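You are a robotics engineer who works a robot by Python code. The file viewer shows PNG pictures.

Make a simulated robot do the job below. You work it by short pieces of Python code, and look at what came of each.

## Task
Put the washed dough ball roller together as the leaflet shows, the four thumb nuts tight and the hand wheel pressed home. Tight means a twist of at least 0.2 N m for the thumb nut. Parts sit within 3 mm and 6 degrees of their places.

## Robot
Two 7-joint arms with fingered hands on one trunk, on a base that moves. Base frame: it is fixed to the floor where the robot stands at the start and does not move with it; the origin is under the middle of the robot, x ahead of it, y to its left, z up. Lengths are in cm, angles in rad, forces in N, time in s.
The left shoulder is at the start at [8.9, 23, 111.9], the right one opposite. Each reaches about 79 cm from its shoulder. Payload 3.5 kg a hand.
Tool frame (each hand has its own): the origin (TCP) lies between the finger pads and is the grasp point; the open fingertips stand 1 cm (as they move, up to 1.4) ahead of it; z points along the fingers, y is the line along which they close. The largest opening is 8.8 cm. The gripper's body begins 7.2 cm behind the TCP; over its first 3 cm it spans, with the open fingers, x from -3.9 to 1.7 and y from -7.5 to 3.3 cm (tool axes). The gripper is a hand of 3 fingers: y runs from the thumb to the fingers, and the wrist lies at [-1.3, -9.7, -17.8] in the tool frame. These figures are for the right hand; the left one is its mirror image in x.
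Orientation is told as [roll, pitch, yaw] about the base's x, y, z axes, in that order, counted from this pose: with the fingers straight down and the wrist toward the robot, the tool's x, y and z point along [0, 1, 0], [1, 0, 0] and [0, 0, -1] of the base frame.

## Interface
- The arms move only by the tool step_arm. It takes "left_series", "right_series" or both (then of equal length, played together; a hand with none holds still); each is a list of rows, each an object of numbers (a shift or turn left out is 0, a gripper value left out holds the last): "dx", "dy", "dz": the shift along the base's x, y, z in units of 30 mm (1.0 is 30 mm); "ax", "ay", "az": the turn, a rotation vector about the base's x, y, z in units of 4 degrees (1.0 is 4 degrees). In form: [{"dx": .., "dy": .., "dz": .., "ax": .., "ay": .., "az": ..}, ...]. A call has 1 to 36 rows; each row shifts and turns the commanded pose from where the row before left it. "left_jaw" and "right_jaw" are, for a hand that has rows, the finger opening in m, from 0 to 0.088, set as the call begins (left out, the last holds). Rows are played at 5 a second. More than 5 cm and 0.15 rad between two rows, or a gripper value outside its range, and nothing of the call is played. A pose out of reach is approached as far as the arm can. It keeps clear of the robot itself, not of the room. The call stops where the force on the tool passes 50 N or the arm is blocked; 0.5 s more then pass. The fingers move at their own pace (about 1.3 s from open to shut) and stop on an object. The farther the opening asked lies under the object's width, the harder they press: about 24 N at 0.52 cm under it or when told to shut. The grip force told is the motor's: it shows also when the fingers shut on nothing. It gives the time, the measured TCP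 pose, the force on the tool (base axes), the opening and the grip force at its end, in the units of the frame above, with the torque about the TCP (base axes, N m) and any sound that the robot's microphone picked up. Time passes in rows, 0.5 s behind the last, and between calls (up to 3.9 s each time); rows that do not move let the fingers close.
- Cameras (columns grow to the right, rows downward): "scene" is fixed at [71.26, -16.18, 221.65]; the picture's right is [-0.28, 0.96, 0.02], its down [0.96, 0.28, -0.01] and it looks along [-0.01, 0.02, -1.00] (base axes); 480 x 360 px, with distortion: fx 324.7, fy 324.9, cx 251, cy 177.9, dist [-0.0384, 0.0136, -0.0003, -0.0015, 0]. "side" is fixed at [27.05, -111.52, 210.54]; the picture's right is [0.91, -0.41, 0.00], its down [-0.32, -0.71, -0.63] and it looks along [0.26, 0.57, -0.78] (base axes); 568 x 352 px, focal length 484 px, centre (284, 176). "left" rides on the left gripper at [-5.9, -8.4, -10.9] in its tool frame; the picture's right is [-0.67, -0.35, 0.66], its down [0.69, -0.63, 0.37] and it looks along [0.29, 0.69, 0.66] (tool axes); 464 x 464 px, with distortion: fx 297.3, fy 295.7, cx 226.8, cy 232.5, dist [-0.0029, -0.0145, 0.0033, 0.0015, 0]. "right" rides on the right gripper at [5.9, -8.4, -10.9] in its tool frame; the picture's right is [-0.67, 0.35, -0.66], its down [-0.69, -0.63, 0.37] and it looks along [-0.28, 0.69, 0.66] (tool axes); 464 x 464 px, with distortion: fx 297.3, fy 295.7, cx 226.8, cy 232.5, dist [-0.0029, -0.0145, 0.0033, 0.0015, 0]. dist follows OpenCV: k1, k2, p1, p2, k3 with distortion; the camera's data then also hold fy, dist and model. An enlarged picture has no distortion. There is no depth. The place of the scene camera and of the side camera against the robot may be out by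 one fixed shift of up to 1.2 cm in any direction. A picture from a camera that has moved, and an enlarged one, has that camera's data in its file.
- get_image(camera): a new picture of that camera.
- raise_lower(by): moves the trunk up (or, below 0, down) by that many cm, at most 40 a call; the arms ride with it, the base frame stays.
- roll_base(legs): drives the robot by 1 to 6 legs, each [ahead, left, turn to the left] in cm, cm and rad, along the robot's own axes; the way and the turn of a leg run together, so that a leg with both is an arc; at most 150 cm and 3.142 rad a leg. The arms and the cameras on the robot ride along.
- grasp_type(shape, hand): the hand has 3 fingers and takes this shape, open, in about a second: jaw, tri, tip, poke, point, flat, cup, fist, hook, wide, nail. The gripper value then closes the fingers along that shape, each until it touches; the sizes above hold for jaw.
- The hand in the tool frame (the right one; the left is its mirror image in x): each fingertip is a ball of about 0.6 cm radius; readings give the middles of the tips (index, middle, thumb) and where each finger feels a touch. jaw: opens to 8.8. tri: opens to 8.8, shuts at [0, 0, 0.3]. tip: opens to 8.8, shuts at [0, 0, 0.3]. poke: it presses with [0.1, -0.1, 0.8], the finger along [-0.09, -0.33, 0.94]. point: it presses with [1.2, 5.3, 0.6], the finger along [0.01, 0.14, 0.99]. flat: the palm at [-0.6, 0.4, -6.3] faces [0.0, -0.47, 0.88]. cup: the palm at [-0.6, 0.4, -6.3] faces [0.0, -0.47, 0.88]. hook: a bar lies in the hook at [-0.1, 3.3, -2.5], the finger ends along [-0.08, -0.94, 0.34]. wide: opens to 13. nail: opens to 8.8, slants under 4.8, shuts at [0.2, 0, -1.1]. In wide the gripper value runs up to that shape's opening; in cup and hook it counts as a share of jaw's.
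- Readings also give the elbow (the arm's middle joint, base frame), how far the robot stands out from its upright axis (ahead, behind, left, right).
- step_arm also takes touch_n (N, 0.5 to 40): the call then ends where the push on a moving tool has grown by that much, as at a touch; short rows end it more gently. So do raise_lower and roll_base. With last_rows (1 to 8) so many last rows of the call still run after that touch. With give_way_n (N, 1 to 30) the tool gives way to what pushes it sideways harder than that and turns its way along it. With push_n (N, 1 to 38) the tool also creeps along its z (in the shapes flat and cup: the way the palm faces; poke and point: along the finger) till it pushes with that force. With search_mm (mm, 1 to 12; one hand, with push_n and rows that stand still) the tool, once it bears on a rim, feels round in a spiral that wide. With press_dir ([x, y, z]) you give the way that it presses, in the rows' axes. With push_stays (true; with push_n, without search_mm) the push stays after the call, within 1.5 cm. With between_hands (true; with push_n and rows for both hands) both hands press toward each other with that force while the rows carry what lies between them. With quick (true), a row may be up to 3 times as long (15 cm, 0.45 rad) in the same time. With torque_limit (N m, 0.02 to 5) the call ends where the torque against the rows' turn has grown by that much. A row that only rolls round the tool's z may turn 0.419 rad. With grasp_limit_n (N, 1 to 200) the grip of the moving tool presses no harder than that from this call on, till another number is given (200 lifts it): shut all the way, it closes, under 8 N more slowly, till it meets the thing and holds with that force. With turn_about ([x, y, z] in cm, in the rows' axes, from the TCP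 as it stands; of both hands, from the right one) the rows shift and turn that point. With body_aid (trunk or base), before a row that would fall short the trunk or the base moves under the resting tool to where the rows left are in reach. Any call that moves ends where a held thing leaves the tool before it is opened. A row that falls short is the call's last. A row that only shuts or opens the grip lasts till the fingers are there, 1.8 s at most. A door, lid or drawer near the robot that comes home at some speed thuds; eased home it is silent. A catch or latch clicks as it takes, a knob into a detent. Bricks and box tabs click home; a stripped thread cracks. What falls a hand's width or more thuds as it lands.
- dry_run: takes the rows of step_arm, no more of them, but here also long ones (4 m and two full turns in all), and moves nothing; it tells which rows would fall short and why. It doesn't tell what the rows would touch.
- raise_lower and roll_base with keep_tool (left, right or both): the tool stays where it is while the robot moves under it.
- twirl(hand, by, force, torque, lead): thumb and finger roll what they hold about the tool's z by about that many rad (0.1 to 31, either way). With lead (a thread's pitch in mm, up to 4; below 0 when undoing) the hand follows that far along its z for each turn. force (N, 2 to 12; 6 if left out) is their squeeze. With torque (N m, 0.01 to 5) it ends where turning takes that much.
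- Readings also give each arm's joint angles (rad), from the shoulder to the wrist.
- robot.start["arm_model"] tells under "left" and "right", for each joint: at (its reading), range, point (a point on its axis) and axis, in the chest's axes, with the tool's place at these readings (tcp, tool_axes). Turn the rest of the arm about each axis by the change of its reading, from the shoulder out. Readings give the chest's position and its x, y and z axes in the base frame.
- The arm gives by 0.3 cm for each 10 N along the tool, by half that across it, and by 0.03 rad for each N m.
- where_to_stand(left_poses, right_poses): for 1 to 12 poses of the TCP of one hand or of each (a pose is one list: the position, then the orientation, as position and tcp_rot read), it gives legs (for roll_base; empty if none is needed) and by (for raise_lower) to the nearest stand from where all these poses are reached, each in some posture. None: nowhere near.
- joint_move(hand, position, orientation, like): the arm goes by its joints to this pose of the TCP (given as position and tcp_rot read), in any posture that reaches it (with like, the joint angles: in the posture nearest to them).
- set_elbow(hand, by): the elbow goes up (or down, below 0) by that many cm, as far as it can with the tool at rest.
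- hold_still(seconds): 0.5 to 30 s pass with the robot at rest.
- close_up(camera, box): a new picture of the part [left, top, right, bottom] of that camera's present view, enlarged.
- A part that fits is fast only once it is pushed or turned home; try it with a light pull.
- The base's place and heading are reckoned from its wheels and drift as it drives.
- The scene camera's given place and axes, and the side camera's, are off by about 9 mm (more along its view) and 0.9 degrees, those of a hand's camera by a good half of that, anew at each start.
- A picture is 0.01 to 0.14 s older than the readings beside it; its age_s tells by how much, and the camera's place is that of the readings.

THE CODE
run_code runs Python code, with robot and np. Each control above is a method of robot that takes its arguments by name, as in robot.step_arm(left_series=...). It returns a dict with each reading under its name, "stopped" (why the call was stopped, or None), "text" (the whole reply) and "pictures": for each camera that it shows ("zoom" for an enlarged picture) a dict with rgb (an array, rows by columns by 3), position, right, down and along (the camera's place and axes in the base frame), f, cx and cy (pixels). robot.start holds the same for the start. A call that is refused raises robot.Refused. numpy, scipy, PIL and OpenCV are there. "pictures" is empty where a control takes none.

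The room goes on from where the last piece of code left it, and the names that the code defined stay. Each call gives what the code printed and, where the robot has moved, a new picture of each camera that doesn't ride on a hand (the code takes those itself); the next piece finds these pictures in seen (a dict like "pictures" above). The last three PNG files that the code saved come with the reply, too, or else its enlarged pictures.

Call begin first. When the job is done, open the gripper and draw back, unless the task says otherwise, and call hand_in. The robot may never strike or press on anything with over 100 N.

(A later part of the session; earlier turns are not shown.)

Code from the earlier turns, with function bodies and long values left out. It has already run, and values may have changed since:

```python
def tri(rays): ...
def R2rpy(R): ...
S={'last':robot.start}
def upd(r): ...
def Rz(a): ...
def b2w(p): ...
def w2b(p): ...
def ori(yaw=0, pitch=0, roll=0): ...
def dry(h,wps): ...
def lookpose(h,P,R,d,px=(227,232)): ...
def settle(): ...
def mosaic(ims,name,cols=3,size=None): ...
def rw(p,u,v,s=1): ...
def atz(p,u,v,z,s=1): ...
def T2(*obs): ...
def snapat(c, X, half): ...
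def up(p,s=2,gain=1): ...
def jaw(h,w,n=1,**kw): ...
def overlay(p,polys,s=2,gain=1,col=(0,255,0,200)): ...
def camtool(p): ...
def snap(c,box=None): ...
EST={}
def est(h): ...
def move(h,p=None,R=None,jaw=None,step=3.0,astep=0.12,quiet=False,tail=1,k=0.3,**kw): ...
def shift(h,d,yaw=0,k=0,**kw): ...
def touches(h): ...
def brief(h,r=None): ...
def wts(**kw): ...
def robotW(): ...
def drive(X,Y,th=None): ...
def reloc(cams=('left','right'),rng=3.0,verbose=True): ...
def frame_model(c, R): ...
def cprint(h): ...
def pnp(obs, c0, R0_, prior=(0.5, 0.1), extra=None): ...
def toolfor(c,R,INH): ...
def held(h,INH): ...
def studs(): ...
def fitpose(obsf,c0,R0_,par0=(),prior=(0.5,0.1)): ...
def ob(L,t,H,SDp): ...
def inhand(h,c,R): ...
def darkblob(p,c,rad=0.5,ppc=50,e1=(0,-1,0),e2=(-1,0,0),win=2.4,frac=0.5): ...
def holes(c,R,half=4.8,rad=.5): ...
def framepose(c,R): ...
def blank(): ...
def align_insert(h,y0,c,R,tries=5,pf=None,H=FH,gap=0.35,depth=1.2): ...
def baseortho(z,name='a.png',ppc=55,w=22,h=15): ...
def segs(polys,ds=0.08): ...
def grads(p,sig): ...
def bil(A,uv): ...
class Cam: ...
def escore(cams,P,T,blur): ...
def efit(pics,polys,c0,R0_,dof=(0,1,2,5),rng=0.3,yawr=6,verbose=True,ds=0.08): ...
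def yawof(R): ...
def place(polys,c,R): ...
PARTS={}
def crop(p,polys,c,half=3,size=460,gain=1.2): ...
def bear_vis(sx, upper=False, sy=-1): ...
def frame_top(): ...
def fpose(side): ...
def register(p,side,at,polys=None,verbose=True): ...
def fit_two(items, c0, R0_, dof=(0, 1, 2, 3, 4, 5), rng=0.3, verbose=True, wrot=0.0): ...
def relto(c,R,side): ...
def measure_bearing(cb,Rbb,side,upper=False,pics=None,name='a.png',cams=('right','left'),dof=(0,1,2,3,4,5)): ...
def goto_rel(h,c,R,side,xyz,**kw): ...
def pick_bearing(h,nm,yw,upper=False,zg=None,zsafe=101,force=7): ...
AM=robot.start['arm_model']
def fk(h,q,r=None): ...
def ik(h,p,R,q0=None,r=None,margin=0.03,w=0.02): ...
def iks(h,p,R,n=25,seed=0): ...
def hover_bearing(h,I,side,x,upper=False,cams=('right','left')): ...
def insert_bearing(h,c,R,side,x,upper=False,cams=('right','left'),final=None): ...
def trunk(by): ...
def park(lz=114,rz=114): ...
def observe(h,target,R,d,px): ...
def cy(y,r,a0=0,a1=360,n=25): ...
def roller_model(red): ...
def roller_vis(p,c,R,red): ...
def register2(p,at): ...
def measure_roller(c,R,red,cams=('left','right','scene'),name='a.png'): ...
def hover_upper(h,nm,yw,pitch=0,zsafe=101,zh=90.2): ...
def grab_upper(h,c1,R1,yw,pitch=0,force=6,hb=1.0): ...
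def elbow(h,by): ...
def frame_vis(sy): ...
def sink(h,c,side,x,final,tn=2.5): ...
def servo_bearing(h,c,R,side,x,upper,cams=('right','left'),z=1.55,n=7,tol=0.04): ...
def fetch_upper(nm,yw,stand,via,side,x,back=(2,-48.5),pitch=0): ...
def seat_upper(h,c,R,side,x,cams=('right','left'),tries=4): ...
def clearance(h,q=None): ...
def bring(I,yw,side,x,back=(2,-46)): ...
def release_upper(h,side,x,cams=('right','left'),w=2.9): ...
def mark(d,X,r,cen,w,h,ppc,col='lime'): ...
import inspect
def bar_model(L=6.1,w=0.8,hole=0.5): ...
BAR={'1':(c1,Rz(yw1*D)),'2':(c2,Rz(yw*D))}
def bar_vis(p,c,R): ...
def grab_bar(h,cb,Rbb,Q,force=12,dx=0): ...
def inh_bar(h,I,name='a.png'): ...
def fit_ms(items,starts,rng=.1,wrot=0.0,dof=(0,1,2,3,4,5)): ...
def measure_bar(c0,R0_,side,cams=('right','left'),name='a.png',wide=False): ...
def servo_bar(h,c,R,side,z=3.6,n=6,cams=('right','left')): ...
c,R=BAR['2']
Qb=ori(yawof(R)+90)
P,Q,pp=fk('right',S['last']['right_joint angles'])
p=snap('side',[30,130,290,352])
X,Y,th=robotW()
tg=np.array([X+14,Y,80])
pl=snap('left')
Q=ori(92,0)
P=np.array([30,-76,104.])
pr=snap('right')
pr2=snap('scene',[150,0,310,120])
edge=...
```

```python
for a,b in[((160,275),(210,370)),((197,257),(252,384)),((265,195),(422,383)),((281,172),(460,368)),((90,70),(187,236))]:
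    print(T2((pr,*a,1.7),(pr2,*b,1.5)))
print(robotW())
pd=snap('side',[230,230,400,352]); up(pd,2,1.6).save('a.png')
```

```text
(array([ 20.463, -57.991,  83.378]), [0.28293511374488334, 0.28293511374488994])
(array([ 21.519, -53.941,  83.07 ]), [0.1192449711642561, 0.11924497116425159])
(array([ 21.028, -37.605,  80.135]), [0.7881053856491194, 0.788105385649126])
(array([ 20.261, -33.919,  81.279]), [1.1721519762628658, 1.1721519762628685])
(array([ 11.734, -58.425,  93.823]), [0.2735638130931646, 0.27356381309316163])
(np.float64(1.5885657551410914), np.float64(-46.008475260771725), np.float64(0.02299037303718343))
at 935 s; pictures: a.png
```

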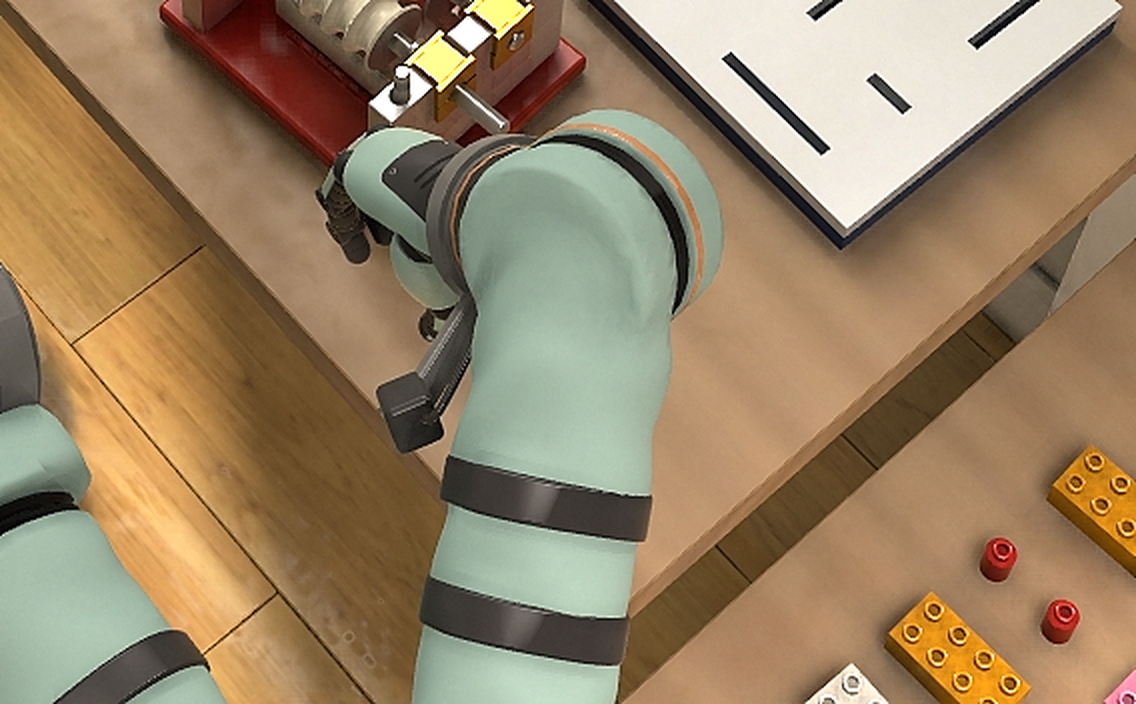

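```python
pz=snap('right',[40,40,220,220]); ps=snap('scene',[180,50,280,125]); pt=snap('side',[280,290,380,352])
mosaic([up(pz,1.6,2.0),up(ps,1.6,2.0),up(pt,1.3,1.5)],'a.png',2)
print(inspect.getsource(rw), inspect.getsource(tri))
```

```text
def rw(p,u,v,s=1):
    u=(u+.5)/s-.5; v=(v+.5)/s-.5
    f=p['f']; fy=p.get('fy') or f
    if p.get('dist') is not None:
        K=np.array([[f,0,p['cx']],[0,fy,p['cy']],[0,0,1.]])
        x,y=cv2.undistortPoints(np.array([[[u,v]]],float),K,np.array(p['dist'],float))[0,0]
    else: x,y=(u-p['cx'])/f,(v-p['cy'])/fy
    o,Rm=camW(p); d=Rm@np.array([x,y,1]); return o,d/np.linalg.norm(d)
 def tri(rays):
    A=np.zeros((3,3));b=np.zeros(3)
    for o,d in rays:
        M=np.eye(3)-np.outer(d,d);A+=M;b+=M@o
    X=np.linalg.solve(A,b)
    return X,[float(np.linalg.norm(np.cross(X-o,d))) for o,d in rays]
at 935 s; pictures: a.png
```

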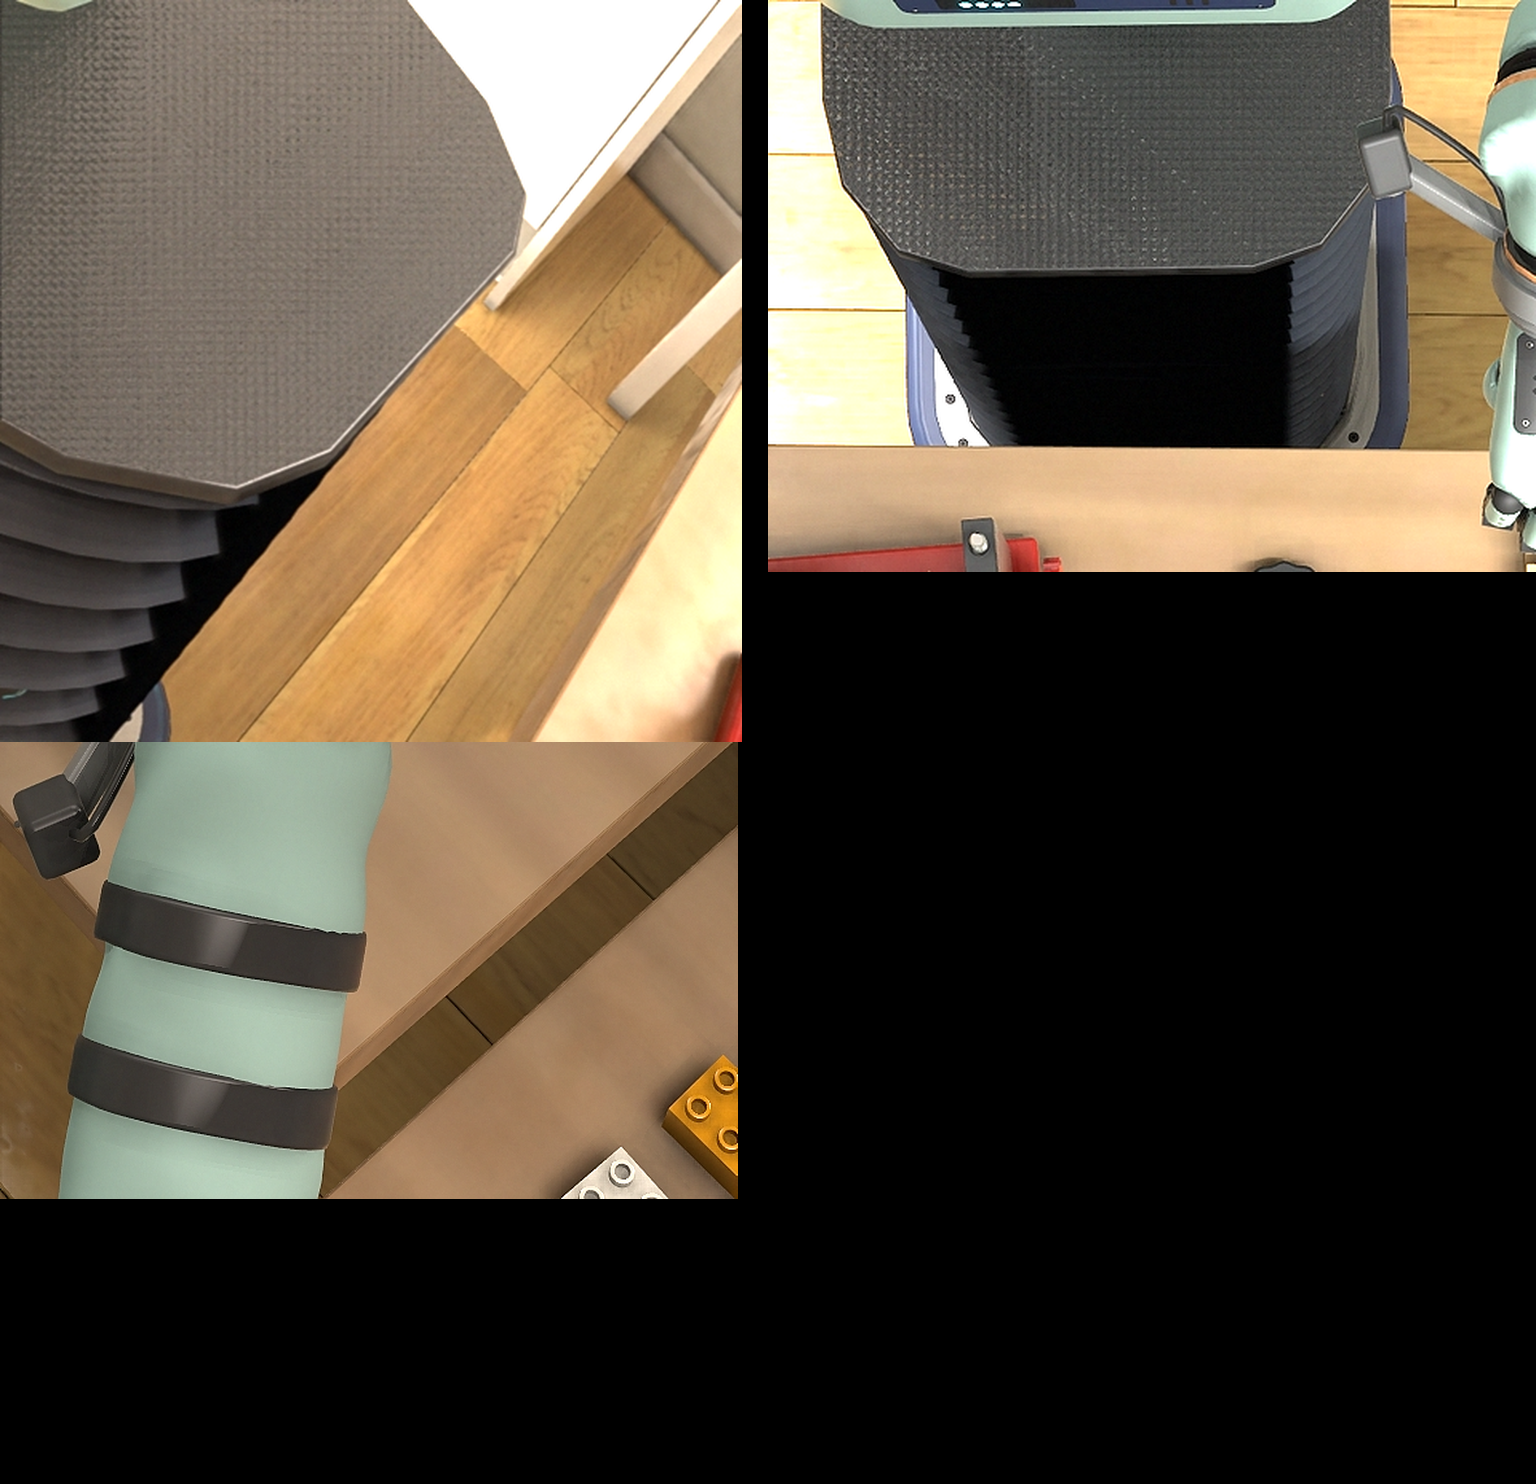

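```python
for a,b in[((67,457),(843-768,184)),((235,489),(897-768,250)),((331,452),(970-768,272)),((515,254),(1255-768,270)),((525,195),(1320-768,246))]:
    print(T2((pz,*a,1.6),(ps,*b,1.6)))
top=atz(pt,440,982-742,85.95,1.3); print('right edge',top)
o,d=rw(pt,440,1003-742,1.3); t=(top[1]-o[1])/d[1]; print('underside',o+t*d)
print('front edge',atz(ps,400,448,85.95,1.6))
e=atz(pz,548,722,85.95,1.6); print(e); o,d=rw(pz,523,722,1.6); t=(e[0]-o[0])/d[0]; print(o+t*d)
```

```text
(array([ 16.83 , -60.769,  83.708]), [0.09260445298873839, 0.09260445298874041])
(array([ 20.45 , -57.724,  83.641]), [0.04270166858563307, 0.04270166858563174])
(array([ 21.622, -53.648,  83.496]), [0.0598609222460287, 0.05986092224603966])
(array([ 21.305, -37.64 ,  83.486]), [0.027373590370204943, 0.027373590370206605])
(array([ 19.919, -33.989,  83.566]), [0.014405706275658162, 0.014405706275656842])
right edge [ 39.86  -87.861  85.95 ]
underside [ 40.191 -87.861  83.423]
front edge [ 31.973 -42.345  85.95 ]
[ 32.231 -58.962  85.95 ]
[ 32.231 -57.151  82.98 ]
at 935 s; pictures: none, as the robot has not moved
```

```python
park()
def virt(p,R,st):
    X,Y,th=robotW(); A=Rz(th-st[2]); return A@(np.array(p,float)-[st[0],st[1],0])+[X,Y,0],A@R
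def unvirt(p,st):
    X,Y,th=robotW(); return Rz(st[2]-th)@(np.array(p,float)-[X,Y,0])+[st[0],st[1],0]
PED=np.array([[15.2,-15.1],[18.9,-12.1],[20.1,-8.1],[20.1,8.1],[18.9,12.1],[15.2,15.1],[9,16.5],[9,-16.5]])
def pedX(st): return st[0]+(PED@np.array([np.cos(st[2]),-np.sin(st[2])])).max()
def vik(h,p,R,st,q0=None):
    q,e,el=ik(h,*virt(p,R,st),q0=q0); lo,hi=np.array(AM[h]['range']).T
    print(st,'ped',round(pedX(st),1),'err',round(e,2),np.round(q,2),'mg',round(np.minimum(q-lo,hi-q).min(),2),'elbow',np.round(unvirt(el,st))); return q
c,R=BAR['2']
for st in[(8,-58,.4),(8,-60,.55),(8,-62,.7),(8,-64,.85),(7,-64,.85)]: vik('right',[c[0],c[1],87.0],Qb,st)
for nm in('N2','N3'):
    n=PARTS[nm][0]
    for st in[(8,-40,-.6),(8,-36,-.8),(8,-32,-1.0),(9,-28,-1.2),(11,-24,-1.4)]:
        for yw in(0,): print(nm,yw,end=' '); vik('left',[n[0],n[1],87.0],ori(yw),st)
```

```text
(8, -58, 0.4) ped 30.1 err 1.17 [ 1.39  1.04 -1.23  0.2   2.83 -1.63 -1.03] mg 0.04 elbow [ 55. -84. 107.]
(8, -60, 0.55) ped 30.4 err 0.0 [ 1.18  1.31 -1.1   0.46  2.83 -1.57 -0.97] mg 0.03 elbow [ 56. -88. 108.]
(8, -62, 0.7) ped 30.3 err 0.0 [ 0.75  1.55 -0.77  0.72  2.83 -1.45 -0.95] mg 0.03 elbow [ 56. -91. 109.]
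(8, -64, 0.85) ped 29.6 err 3.73 [ 2.19  2.08 -2.54  1.21  2.83 -0.98 -1.09] mg 0.03 elbow [ 53. -93. 116.]
(7, -64, 0.85) ped 28.6 err 4.31 [ 2.17  2.06 -2.54  1.2   2.83 -0.95 -1.09] mg 0.03 elbow [ 53. -93. 117.]
N2 0 (8, -40, -0.6) ped 30.4 err 0.0 [ 1.5   1.63 -1.74  1.3   1.63 -0.73  1.01] mg 0.82 elbow [ 54. -10. 115.]
N2 0 (8, -36, -0.8) ped 29.8 err 0.0 [ 1.59  1.88 -1.96  1.44  1.57 -0.66  1.11] mg 0.61 elbow [ 55.  -9. 118.]
N2 0 (8, -32, -1.0) ped 28.9 err 0.0 [ 1.83  2.13 -2.24  1.5   1.5  -0.69  1.15] mg 0.33 elbow [ 55.  -9. 117.]
N2 0 (9, -28, -1.2) ped 28.6 err 0.0 [ 2.13  2.54 -2.26  1.55  1.38 -0.98  1.11] mg 0.03 elbow [ 54.  -6. 111.]
N2 0 (11, -24, -1.4) ped 28.8 err 0.0 [ 1.45  2.54 -2.19  1.64  1.45 -0.51  1.24] mg 0.03 elbow [ 57. -11. 121.]
N3 0 (8, -40, -0.6) ped 30.4 err 0.0 [ 1.42  1.32 -1.55  0.77  1.88 -0.83  0.68] mg 0.74 elbow [ 58. -17. 111.]
N3 0 (8, -36, -0.8) ped 29.8 err 0.0 [ 1.38  1.61 -1.71  1.    1.88 -0.72  0.82] mg 0.85 elbow [ 59. -15. 114.]
N3 0 (8, -32, -1.0) ped 28.9 err 0.0 [ 1.43  1.84 -1.96  1.11  1.94 -0.59  0.83] mg 0.6 elbow [ 60. -16. 117.]
N3 0 (9, -28, -1.2) ped 28.6 err 0.0 [ 1.86  2.1  -2.42  1.19  1.81 -0.6   0.9 ] mg 0.15 elbow [ 60. -15. 117.]
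N3 0 (11, -24, -1.4) ped 28.8 err 0.0 [ 2.14  2.54 -2.29  1.26  1.49 -0.93  0.98] mg 0.03 elbow [ 60. -11. 111.]
at 939 s; pictures: scene, side
```

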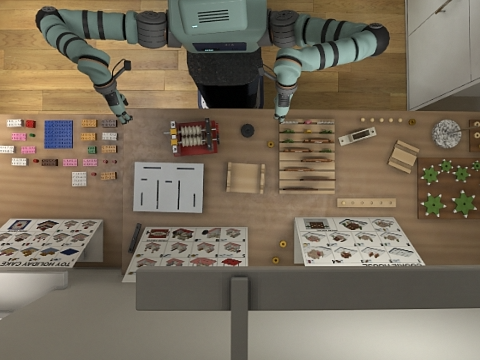

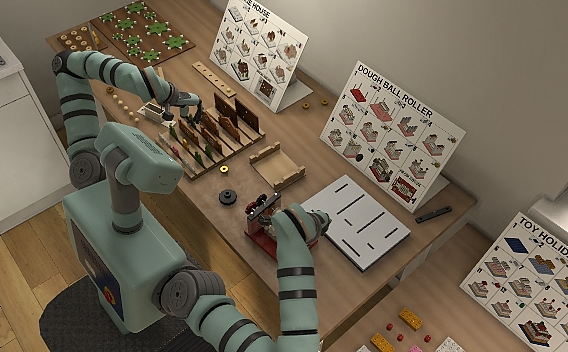

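```python
def viks(h,p,R,st,n=30):
    lo,hi=np.array(AM[h]['range']).T; rs=np.random.RandomState(1); out=[]
    for i in range(n):
        q,e,el=ik(h,*virt(p,R,st),q0=None if i==0 else rs.uniform(lo,hi))
        if e<0.1 and all(np.abs(q-o).max()>0.35 for o in out): out.append(q); print(np.round(q,2),'mg',round(np.minimum(q-lo,hi-q).min(),2),'elbow',np.round(unvirt(el,st)))
for st in[(7.5,-61,.65),(7.5,-63,.8)]:
    print(st,pedX(st)); viks('right',[c[0],c[1],87.0],Qb,st)
```

```text
(7.5, -61, 0.65) 29.868739301983233
[ 0.96  1.45 -0.93  0.57  2.83 -1.53 -0.97] mg 0.03 elbow [ 56. -89. 108.]
[ 1.57  1.4  -2.54  0.57 -2.34 -1.45 -1.32] mg 0.03 elbow [ 58. -85. 113.]
[ 0.87  1.08  0.61  0.57  1.63 -2.07 -0.68] mg 0.53 elbow [ 57. -85. 102.]
[ 1.57  1.4  -2.54  0.56 -0.03  1.45  0.98] mg 0.03 elbow [ 58. -85. 113.]
[ 1.52  1.03  2.34  0.57 -0.66 -1.92 -1.29] mg 0.22 elbow [ 59. -78. 109.]
[ 0.79  1.25  0.03  0.56 -2.15  1.82  1.25] mg 0.52 elbow [ 56. -88. 104.]
[1.28 0.93 1.71 0.58 1.87 2.2  0.6 ] mg 0.54 elbow [ 59. -78. 105.]
[ 1.4   1.47 -2.    0.58 -0.44  1.43  1.12] mg 0.54 elbow [ 57. -87. 112.]
[1.57 1.08 2.54 0.56 1.06 1.83 0.64] mg 0.03 elbow [ 59. -79. 111.]
[0.98 0.99 0.98 0.57 2.83 2.2  0.88] mg 0.03 elbow [ 57. -82. 102.]
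[ 0.99  0.98  1.01  0.57  1.22 -2.21 -0.71] mg 0.54 elbow [ 57. -82. 102.]
[ 1.36  1.48 -1.9   0.58 -2.83 -1.43 -1.19] mg 0.03 elbow [ 57. -87. 111.]
[ 0.8   1.22  0.11  0.56  2.07 -1.85 -0.74] mg 0.52 elbow [ 56. -87. 103.]
(7.5, -63, 0.8) 29.347765506545652
[ 1.59  1.63 -2.54  0.74 -2.42 -1.36 -1.4 ] mg 0.03 elbow [ 58. -85. 115.]
[ 0.57  1.11  0.85  0.74  1.73 -2.16 -0.56] mg 0.7 elbow [ 57. -85.  99.]
[ 0.34  1.56 -0.28  0.73 -1.27  1.49  1.36] mg 0.69 elbow [ 56. -91. 108.]
[ 1.59  1.63 -2.54  0.74 -0.05  1.37  0.97] mg 0.03 elbow [ 58. -85. 115.]
[ 0.37  1.59 -0.41  0.73  2.83 -1.46 -0.95] mg 0.03 elbow [ 56. -90. 109.]
[ 1.53  1.16  2.42  0.74 -0.75 -1.94 -1.4 ] mg 0.15 elbow [ 61. -76. 111.]
[1.14 0.99 1.75 0.76 1.83 2.4  0.43] mg 0.46 elbow [ 60. -76. 103.]
[ 1.38  1.69 -2.13  0.75 -0.27  1.34  1.07] mg 0.44 elbow [ 58. -87. 114.]
[ 0.78  1.7  -1.21  0.75 -0.66  1.36  1.23] mg 0.72 elbow [ 57. -89. 112.]
[1.59 1.21 2.54 0.74 1.02 1.84 0.52] mg 0.03 elbow [ 61. -77. 112.]
[0.73 1.03 1.14 0.75 2.83 2.35 0.84] mg 0.03 elbow [ 58. -82.  99.]
[ 0.78  1.01  1.21  0.75  1.35 -2.39 -0.57] mg 0.48 elbow [ 58. -81.  99.]
[ 1.12  1.71 -1.73  0.76 -2.83 -1.34 -1.24] mg 0.03 elbow [ 57. -88. 113.]
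[ 1.08  1.71 -1.66  0.76 -0.47  1.34  1.16] mg 0.72 elbow [ 57. -88. 113.]
at 939 s; pictures: none, as the robot has not moved
```

```python
drive(2,-61,0.65)
move('right',[48,-82,113],ori(15)); settle(); reloc(('right',))
X,Y,th=robotW(); print(pedX((X,Y,th)))
drive(7.2,-61); reloc(('right',)); print(pedX(robotW())); brief('right'); print(S['last']['right_joint angles'])
p=snap('scene',[120,0,300,135]); up(p,1.6,1.5).save('a.png')
```

```text
robot [  2.043 -61.306   0.665]
right p [ 47.83 -81.74 112.96] rpy [-0.4  0.1 15.4] F [ 1.4 -0.1 -0.3] T [ 0.04 -0.    0.02] w 3.42 g 0.0 elb [  31. -103.  109.] | stop: None
reloc [-0.053 -0.063 -0.009] [('r', 'A11'), ('r', 'A12'), ('r', 'A20'), ('r', 'A21'), ('r', 'A22'), ('r', 'A30'), ('r', 'A31'), ('r', 'A32'), ('r', 'P0'), ('r', 'P1'), ('r', 'P2'), ('r', 'P3'), ('r', 'P4')] rms 0.12 robot [  1.989 -61.004   0.656]
24.347102626894355
robot [  7.158 -60.582   0.651]
reloc [ 0.048  0.08  -0.   ] [('r', 'A12'), ('r', 'A20'), ('r', 'A21'), ('r', 'A22'), ('r', 'A30'), ('r', 'A31'), ('r', 'A32'), ('r', 'P1'), ('r', 'P2'), ('r', 'P3'), ('r', 'P4')] rms 0.21 robot [  7.208 -60.491   0.651]
29.57572923765992
right p [ 53.03 -81.87 112.93] rpy [-0.3  0.1 14.8] F [-0.1  0.   0. ] T [0.02 0.02 0.01] w 3.42 g 0.0 elb [  36. -103.  109.] | stop: None
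[2.51, 2.559, -1.286, 2.382, 2.752, -2.492, 1.651]
at 949 s; pictures: scene, side, a.png
```

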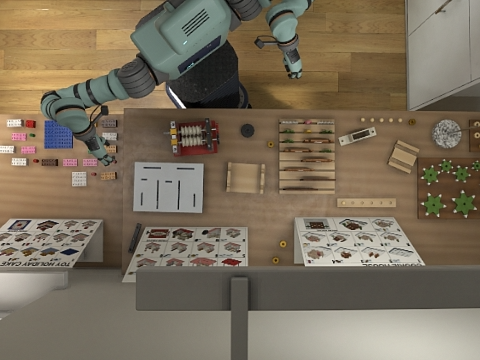

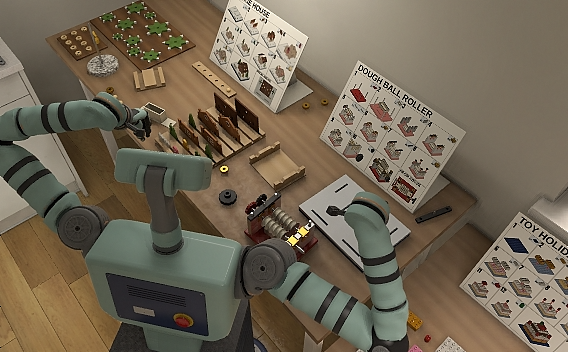

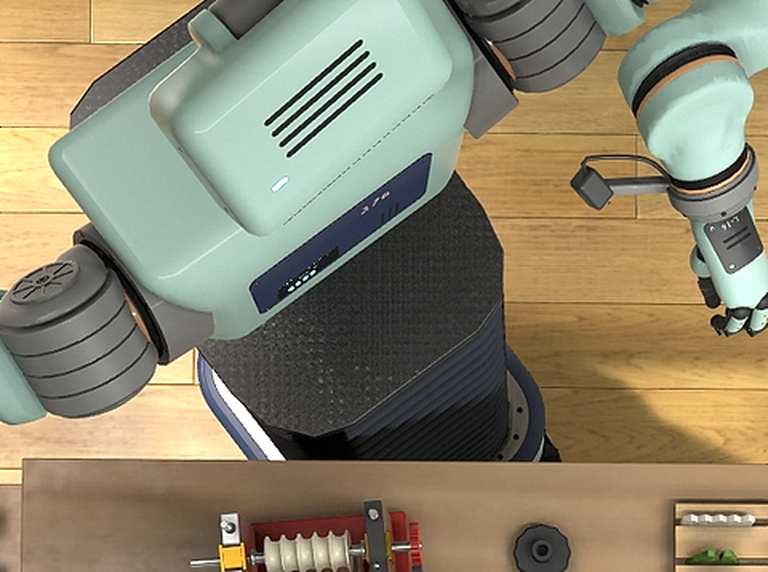

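```python
c,R=BAR['2']
wp=[([68,-84,102],ori(30)),([78,-85,95],ori(60)),([c[0]-.3,c[1]-1.5,92],Qb),([c[0],c[1],90],Qb),([c[0],c[1],86.9],Qb)]
print(dry('right',wp))
q=None
for P,Q in wp:
    q,e,el=ik('right',P,Q,q0=q); print(np.round(q,2),round(e,2),np.round(el))
```

```text
right hand would fall short: row 1, 2, 3, 4, 5, 6, 7, 8, 9, 10 (row 1: joint 2, 5 at its end (1 is at the shoulder); short by 7.3 cm and 0.105 rad; another posture of the arm reaches the last pose; with body_aid the robot looks for a place from which the rows are in reach)
right fingertips at the last pose, as now bent (base frame): [[104.0, -54.5, 86.7], [105.5, -54.5, 86.6], [104.6, -59.1, 86.8]]
[ 2.38  2.54 -1.88  2.    2.01 -1.52  0.52] 0.0 [  36. -103.  110.]
[ 2.6   2.14 -2.54  1.29  2.56 -1.26 -0.61] 0.0 [ 46. -98. 115.]
[ 1.07  1.48 -0.91  0.47  2.83 -1.71 -0.89] 0.0 [ 56. -88. 110.]
[ 1.04  1.45 -0.91  0.51  2.81 -1.63 -0.91] 0.0 [ 56. -88. 109.]
[ 1.    1.4  -0.91  0.46  2.81 -1.59 -0.98] 0.0 [ 56. -87. 108.]
at 949 s; pictures: scene, side
```

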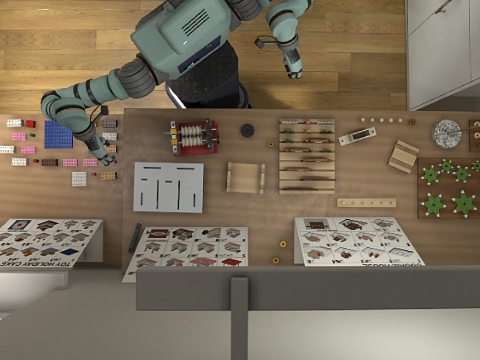

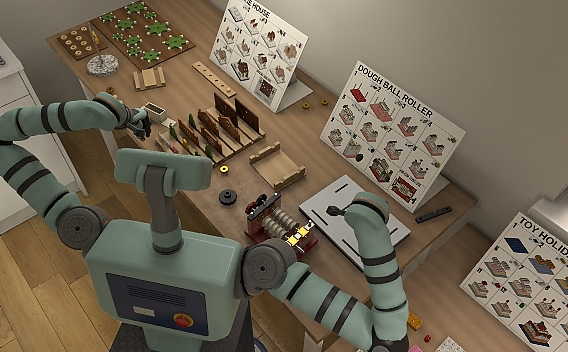

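```python
q=np.array([0.8,1.25,0.0,0.56,2.15,-1.8,-0.75]); chain=[]
wp=[([66,-78,110],ori(55)),([72,-82,103],ori(62)),([79,-84.5,95],Qb),([c[0]-.3,c[1]-1.5,92],Qb),([c[0],c[1],90],Qb),([c[0],c[1],86.9],Qb)]
for P,Q in wp[::-1]:
    q,e,el=ik('right',P,Q,q0=q); chain.insert(0,q); print(np.round(q,2),round(e,2),np.round(el))
def jpath(h,q1,n=9):
    q0=np.array(S['last'][h+'_joint angles'])
    for t in np.linspace(0,1,n):
        P,Q,pp=fk(h,q0+t*(q1-q0)); print(np.round(b2w(P)),'elbow',np.round(b2w(pp[3])),'wrist',np.round(b2w(pp[6])))
jpath('right',chain[0])
```

```text
[ 0.87  1.24 -0.02  0.45  2.13 -1.82 -0.81] 0.0 [ 56. -86. 105.]
[ 0.89  1.28 -0.02  0.5   2.16 -1.88 -0.73] 0.0 [ 56. -87. 106.]
[ 0.92  1.32 -0.02  0.46  2.18 -1.94 -0.72] 0.0 [ 56. -87. 107.]
[ 0.25  1.38  0.45  1.11  2.35 -1.92 -0.39] 0.0 [ 50. -96. 105.]
[-0.08  1.38  0.88  1.58  2.36 -1.96  0.14] 0.0 [ 46. -99. 105.]
[-0.22  1.47  1.13  1.83  2.45 -2.02  0.57] 0.0 [  45. -100.  109.]
[ 53. -82. 113.] elbow [  36. -103.  109.] wrist [ 47. -85. 127.]
[ 54. -82. 118.] elbow [  36. -102.  116.] wrist [ 47. -82. 131.]
[ 55. -79. 120.] elbow [  38. -101.  121.] wrist [ 48. -78. 133.]
[ 57. -74. 121.] elbow [ 42. -98. 123.] wrist [ 50. -73. 134.]
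[ 59. -71. 120.] elbow [ 46. -96. 123.] wrist [ 52. -70. 133.]
[ 60. -68. 117.] elbow [ 49. -95. 120.] wrist [ 55. -70. 131.]
[ 62. -68. 115.] elbow [ 50. -95. 116.] wrist [ 59. -71. 129.]
[ 64. -71. 112.] elbow [ 49. -97. 112.] wrist [ 62. -76. 126.]
[ 66. -78. 110.] elbow [  45. -100.  109.] wrist [ 63. -84. 123.]
at 949 s; pictures: none, as the robot has not moved
```

```python
def jmove(h,p,R,like):
    r=upd(robot.joint_move(hand=h,position=list(map(float,w2b(p))),orientation=list(map(float,R2rpy(Rz(-S['a'])@R))),like=list(map(float,like)))); EST.pop(h,None); brief(h); print(r[h+'_joint angles'])
jmove('right',*wp[0],chain[0])
print(dry('right',wp[1:]))
```

```text
right p [ 65.98 -77.91 110.02] rpy [-0.1  0.1 55. ] F [-0.3 -0.7  0. ] T [-0.04  0.01  0.04] w 3.42 g 0.0 elb [  44. -100.  109.] | stop: None
[-0.23, 1.464, 1.133, 1.833, 2.44, -2.005, 0.56]
every row is in reach
right fingertips at the last pose, as now bent (base frame): [[104.2, -54.5, 86.6], [105.7, -54.4, 86.5], [104.7, -59.1, 86.7]]
at 953 s; pictures: scene, side
```

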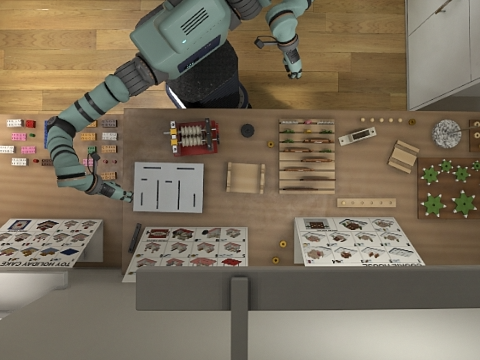

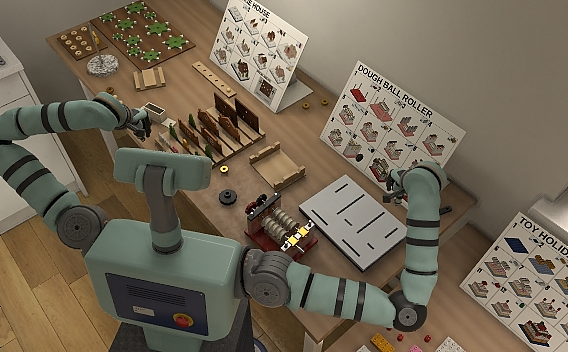

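```python
ps=snap('scene',[50,190,170,280]); pd=snap('side',[430,170,568,290])
mosaic([up(ps,1.6,1.2),up(pd,1.6,1.2)],'a.png',1)
P,Q,pp=fk('right',chain[-1]); print(np.round([b2w(x) for x in pp],1))
```

```text
[[ 23.3 -70.3 109.4]
 [ 28.6 -74.5 109.8]
 [ 36.4 -78.5 107.9]
 [ 56.1 -86.2 105.1]
 [ 65.  -89.5 104. ]
 [ 84.3 -91.8 105.2]
 [ 85.3 -88.7 100.8]]
at 953 s; pictures: a.png
```

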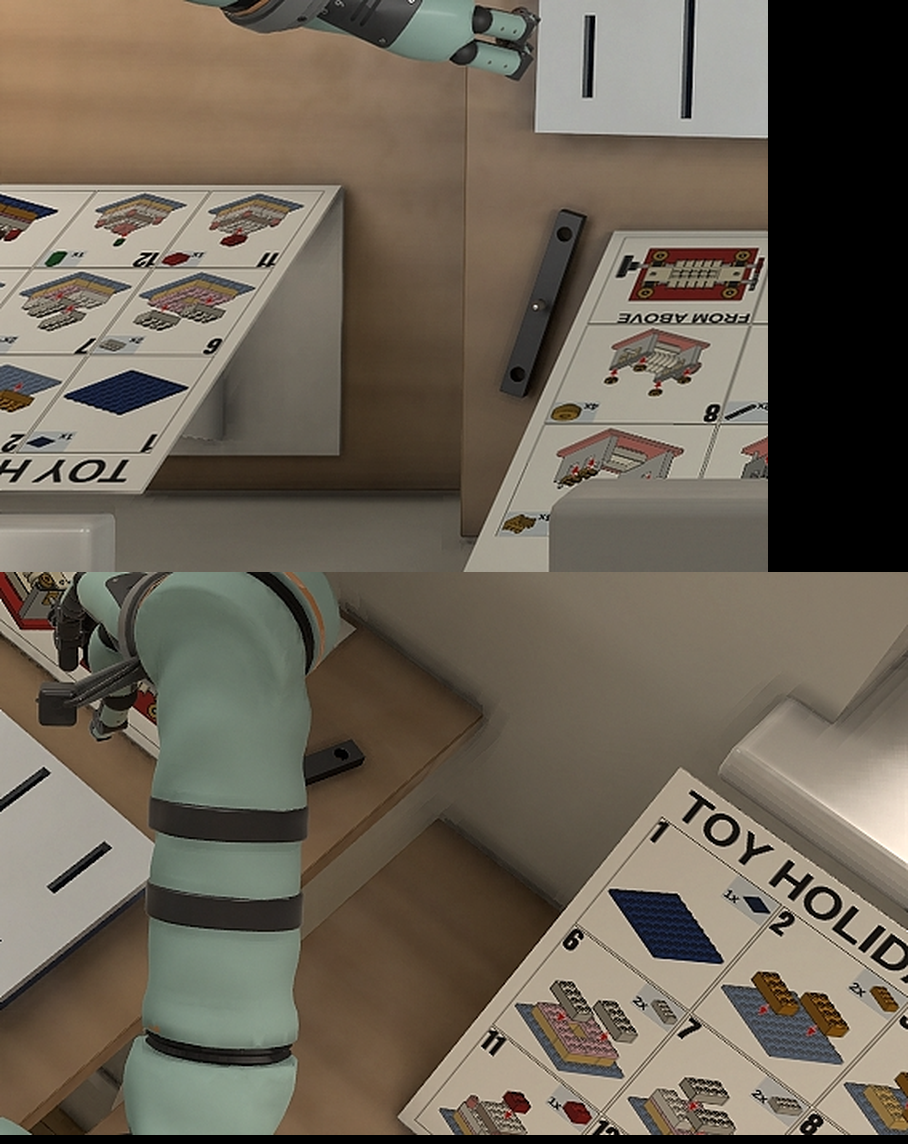

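```python
C0=T2((ps,342,185,1.6),(pd,398,1117-572,1.6)); C1=T2((ps,143,493,1.6),(pd,681,768-572,1.6)); print(C0,C1)
C0,C1=C0[0],C1[0]
def dseg(x,a,b):
    t=np.clip((x-a)@(b-a)/((b-a)@(b-a)),0,1); return np.linalg.norm(x-a-t*(b-a))
print([round(dseg(b2w(x),C0,C1),1) for x in pp])
print('A corner',atz(ps,612,231,86.1,1.6))
```

```text
(array([  79.754, -100.7  ,   74.448]), [0.0585466354072165, 0.05854663540718622]) (array([  95.011, -100.677,  100.144]), [0.026577060310640756, 0.0265770603106413])
[np.float64(73.0), np.float64(67.3), np.float64(58.7), np.float64(38.8), np.float64(29.9), np.float64(14.8), np.float64(14.8)]
A corner [ 81.404 -77.85   86.1  ]
at 953 s; pictures: none, as the robot has not moved
```

```python
move('right',*wp[1],jaw=3.2,quiet=True); move('right',*wp[2],step=2,touch_n=4); settle()
p=snapat('right',c,8); cb,Rbb=fit_two([(p,bar_vis(p,c,R))],c,R,dof=(0,1,5),rng=.4); print(cb,yawof(Rbb))
move('right',*wp[3],step=1.2,touch_n=2.5); settle(); cprint('right')
p=snapat('right',c,8); cb,Rbb=fit_two([(p,bar_vis(p,c,R))],c,R,dof=(0,1,5),rng=.4); print(cb,yawof(Rbb),camtool(p)[0],est('right')[0])
ps=snapat('scene',c+[0,0,6],11)
mosaic([crop(p,place(bar_vis(p,cb,Rbb),cb,Rbb),cb,8,700,1.6),up(ps,1.9,1.5)],'a.png')
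```

```text
right p [ 79.08 -84.53  94.87] rpy [ 0.1  0.2 72.2] F [-0.7  0.6  0.8] T [-0.    0.02 -0.01] w 3.35 g 0.0 elb [ 50. -95. 104.] | stop: None
fit shift [0.01 0.02 0.  ] rot [ 0.  0. -0.] score 0.46
[ 86.114 -82.135  86.894] -17.659597611566078
right p [ 85.67 -83.92  91.97] rpy [ 0.1  0.2 72.2] F [-0.1 -0.7 -0.5] T [0.   0.04 0.01] w 3.35 g 0.2 elb [ 56. -87. 107.] | stop: None
right touch None tips [[0.7, 2.18, 0.38], [-0.65, 2.23, 0.42], [-0.03, -2.34, 0.23]]
fit shift [ 0.04 -0.09  0.  ] rot [ 0.   0.  -0.1] score 0.5
[ 86.138 -82.239  86.894] -17.71487247425284 [ 85.831 -83.826  91.969] [ 85.762 -83.731  91.991]
at 965 s; pictures: scene, side, a.png
```

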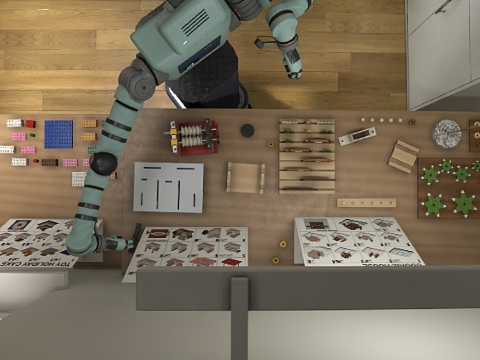

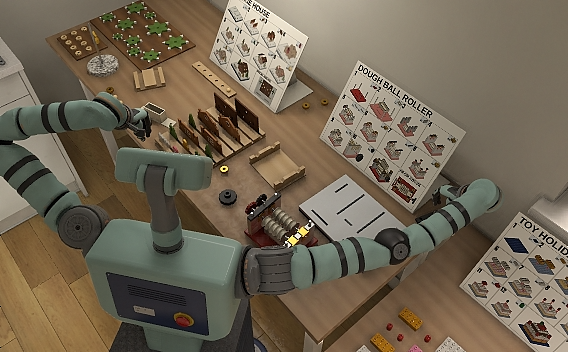

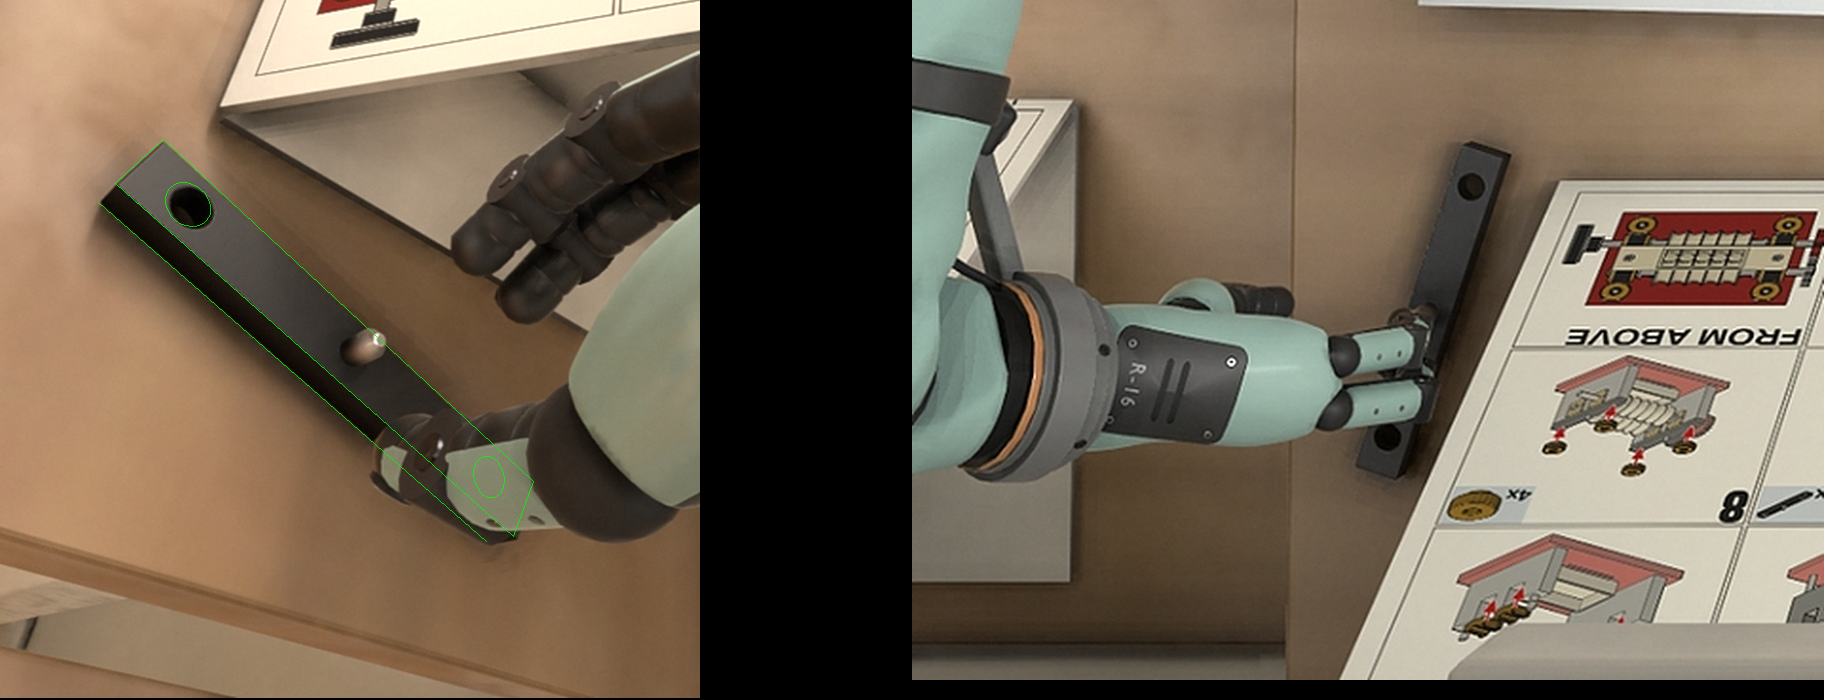

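```python
def grab_bar(h,cb,Rbb,Q,force=11,w=2.9,away=(0,0)):
    move(h,[cb[0],cb[1],89.3],Q,jaw=w,step=0.6,quiet=True,touch_n=2.5)
    if S['last']['stopped']: cprint(h); return None
    move(h,[cb[0],cb[1],87.8],Q,step=0.4,quiet=True,touch_n=2.5)
    if S['last']['stopped']: cprint(h); return None
    shift(h,[0,0,-1.3],step=0.12,touch_n=2.2,tail=0); cprint(h); z=est(h)[0][2]
    if z>87.35: return None
    jaw(h,0,grasp_limit_n=force); settle(); cprint(h); brief(h)
    P,Q2=est(h); I=(Q2.T@np.array([0,0,cb[2]-P[2]]),Q2.T@Rbb)
    shift(h,[0,0,1.0],step=0.4,quiet=True); shift(h,[*away,2],step=0.6); settle(); cprint(h)
    p2=snapat(h,est(h)[0],7); P,Q2=camtool(p2); c0,R0_=P+Q2@I[0],Q2@I[1]
    c1,R1=fit_two([(p2,bar_vis(p2,c0,R0_))],c0,R0_,dof=(0,1,5),rng=.3)
    I=(Q2.T@(c1-P),Q2.T@R1); print('in hand',I[0],I[1])
    crop(p2,place(bar_vis(p2,c1,R1),c1,R1),c1,7.2,800,1.5).save('a.png')
    return I
cb=np.array([86.11,-82.17,86.894])
INH=grab_bar('right',cb,Rbb,Qb,away=(-.8,-1.2))
```

```text
right p [ 86.07 -82.16  87.01] rpy [ 0.1 -0.3 72.6] F [0.5 0.3 1.4] T [-0.03  0.02  0.  ] w 2.97 g 0.2 elb [ 56. -86. 104.] | stop: stopped in row 9 (right hand): the force on the tool changed by as much as was asked
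right touch [None, None, [0.27, -2.36, 1.02]] tips [[0.75, 2.09, 0.4], [-0.68, 2.04, 0.29], [-0.01, -2.09, 0.23]]
right touch [[0.67, 0.61, 0.48], [-0.77, 0.44, 0.39], [0.02, -1.24, 0.39]] tips [[0.71, 0.97, 0.38], [-0.68, 0.94, 0.45], [-0.02, -1.47, 0.28]]
right p [ 86.04 -82.18  87.04] rpy [ 0.1 -0.3 72.6] F [0.4 0.2 1.9] T [0.01 0.04 0.  ] w 1.01 g 11.0 elb [ 56. -86. 104.] | stop: None
right p [ 85.47 -83.37  89.87] rpy [ 0.1 -0.3 72.6] F [ 0.6  0.  -0.3] T [-0.02  0.01  0.  ] w 0.79 g 11.2 elb [ 56. -88. 104.] | stop: None
right touch [[0.83, 0.48, 0.38], [-0.76, 0.61, 0.43], [-0.04, -1.02, 0.32]] tips [[0.78, 0.88, 0.34], [-0.76, 1.05, 0.38], [-0.01, -1.45, 0.31]]
fit shift [-0.  -0.2  0. ] rot [0.  0.  2.4] score 0.53
in hand [-0.056 -0.196  0.145] [[-0.999  0.036  0.001]
 [ 0.036  0.999  0.005]
 [-0.001  0.005 -1.   ]]
at 975 s; pictures: scene, side, a.png
```

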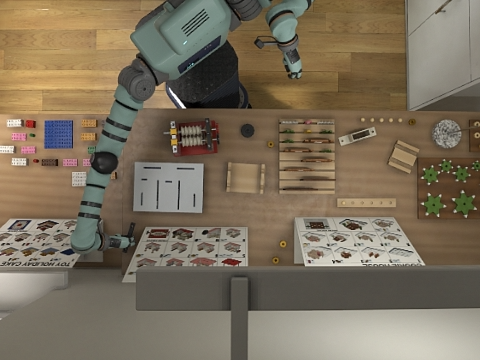

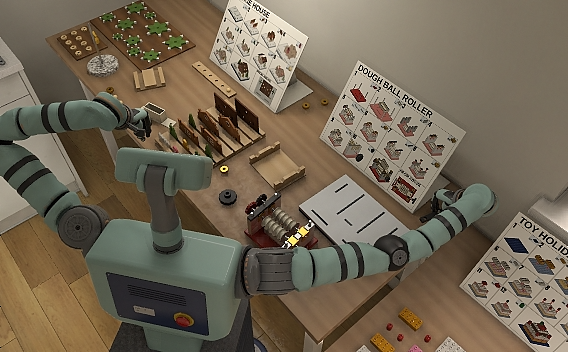

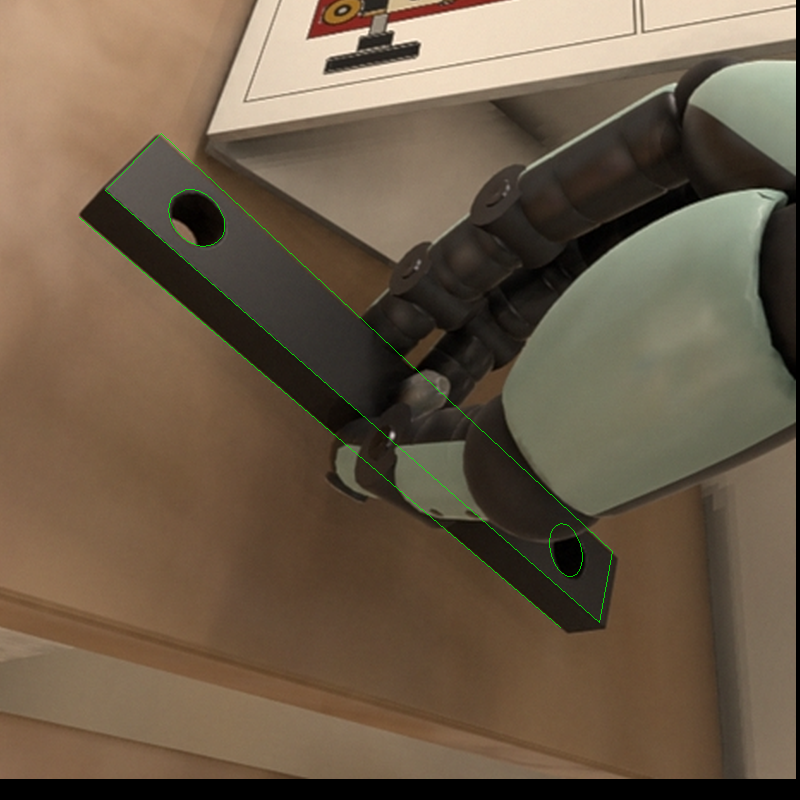

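```python
wp2=[([79,-84.5,95],Qb),([70,-80,104],ori(72)),([58,-62,110],ori(90)),([49,-54,111],ori(105))]
t=dry('right',wp2); print(t)
if 'every row' in t:
    for P,Q in wp2: move('right',P,Q,step=2)
    cprint('right'); print(S['last']['right_joint angles'])
    drive(2,-60.5,0.0); cprint('right')
    drive(2,-46); cprint('right')
    X,Y,_=robotW(); move('left',[X+38,Y+20,114],ori(0),quiet=True); settle(); reloc(('left',))
```

```text
every row is in reach
right fingertips at the last pose, as now bent (base frame): [[60.1, -39.2, 110.8], [61.4, -38.3, 110.8], [62.0, -40.8, 110.9]]
right p [ 79.15 -84.31  94.92] rpy [ 0.1 -0.2 72.5] F [ 0.5 -0.5 -0.9] T [-0.03  0.02  0.01] w 0.84 g 11.0 elb [ 50. -95. 104.] | stop: None
right p [ 70.14 -79.82 103.98] rpy [-0.1  0.2 71.9] F [ 0.5 -0.5 -0.8] T [-0.01 -0.03 -0.04] w 0.92 g 10.2 elb [ 46. -99. 107.] | stop: None
right p [ 57.98 -61.91 109.93] rpy [-0.1  0.  90.1] F [-0.1  0.2 -1.4] T [-0.   -0.01  0.03] w 0.81 g 11.3 elb [ 49. -96. 117.] | stop: None
right p [ 48.91 -53.95 110.97] rpy [ -0.1   0.  105.1] F [ 0.1  0.3 -0.2] T [0.   0.04 0.01] w 0.82 g 10.8 elb [ 47. -91. 126.] | stop: None
right touch [[0.7, 0.6, 0.31], [-0.79, 0.61, 0.26], [-0.01, -0.97, 0.42]] tips [[0.67, 0.87, 0.39], [-0.76, 1.05, 0.38], [-0.02, -1.35, 0.34]]
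[0.044, 2.164, 0.623, 2.105, 2.871, -1.171, -0.147]
robot [  2.162 -60.697   0.008]
right touch [[0.67, 0.6, 0.45], [-0.8, 0.63, 0.37], [0.01, -1.0, 0.3]] tips [[0.67, 0.87, 0.39], [-0.76, 1.05, 0.38], [-0.02, -1.35, 0.34]]
robot [  2.443 -45.906   0.003]
right touch [[0.67, 0.61, 0.35], [-0.78, 0.6, 0.32], [-0.02, -1.02, 0.29]] tips [[0.67, 0.87, 0.39], [-0.76, 1.05, 0.38], [-0.02, -1.35, 0.34]]
reloc [-0.294  0.063  0.01 ] [('l', 'A01'), ('l', 'A02'), ('l', 'A12'), ('l', 'B30')] rms 0.09 robot [  2.166 -46.268   0.013]
at 991 s; pictures: scene, side
```

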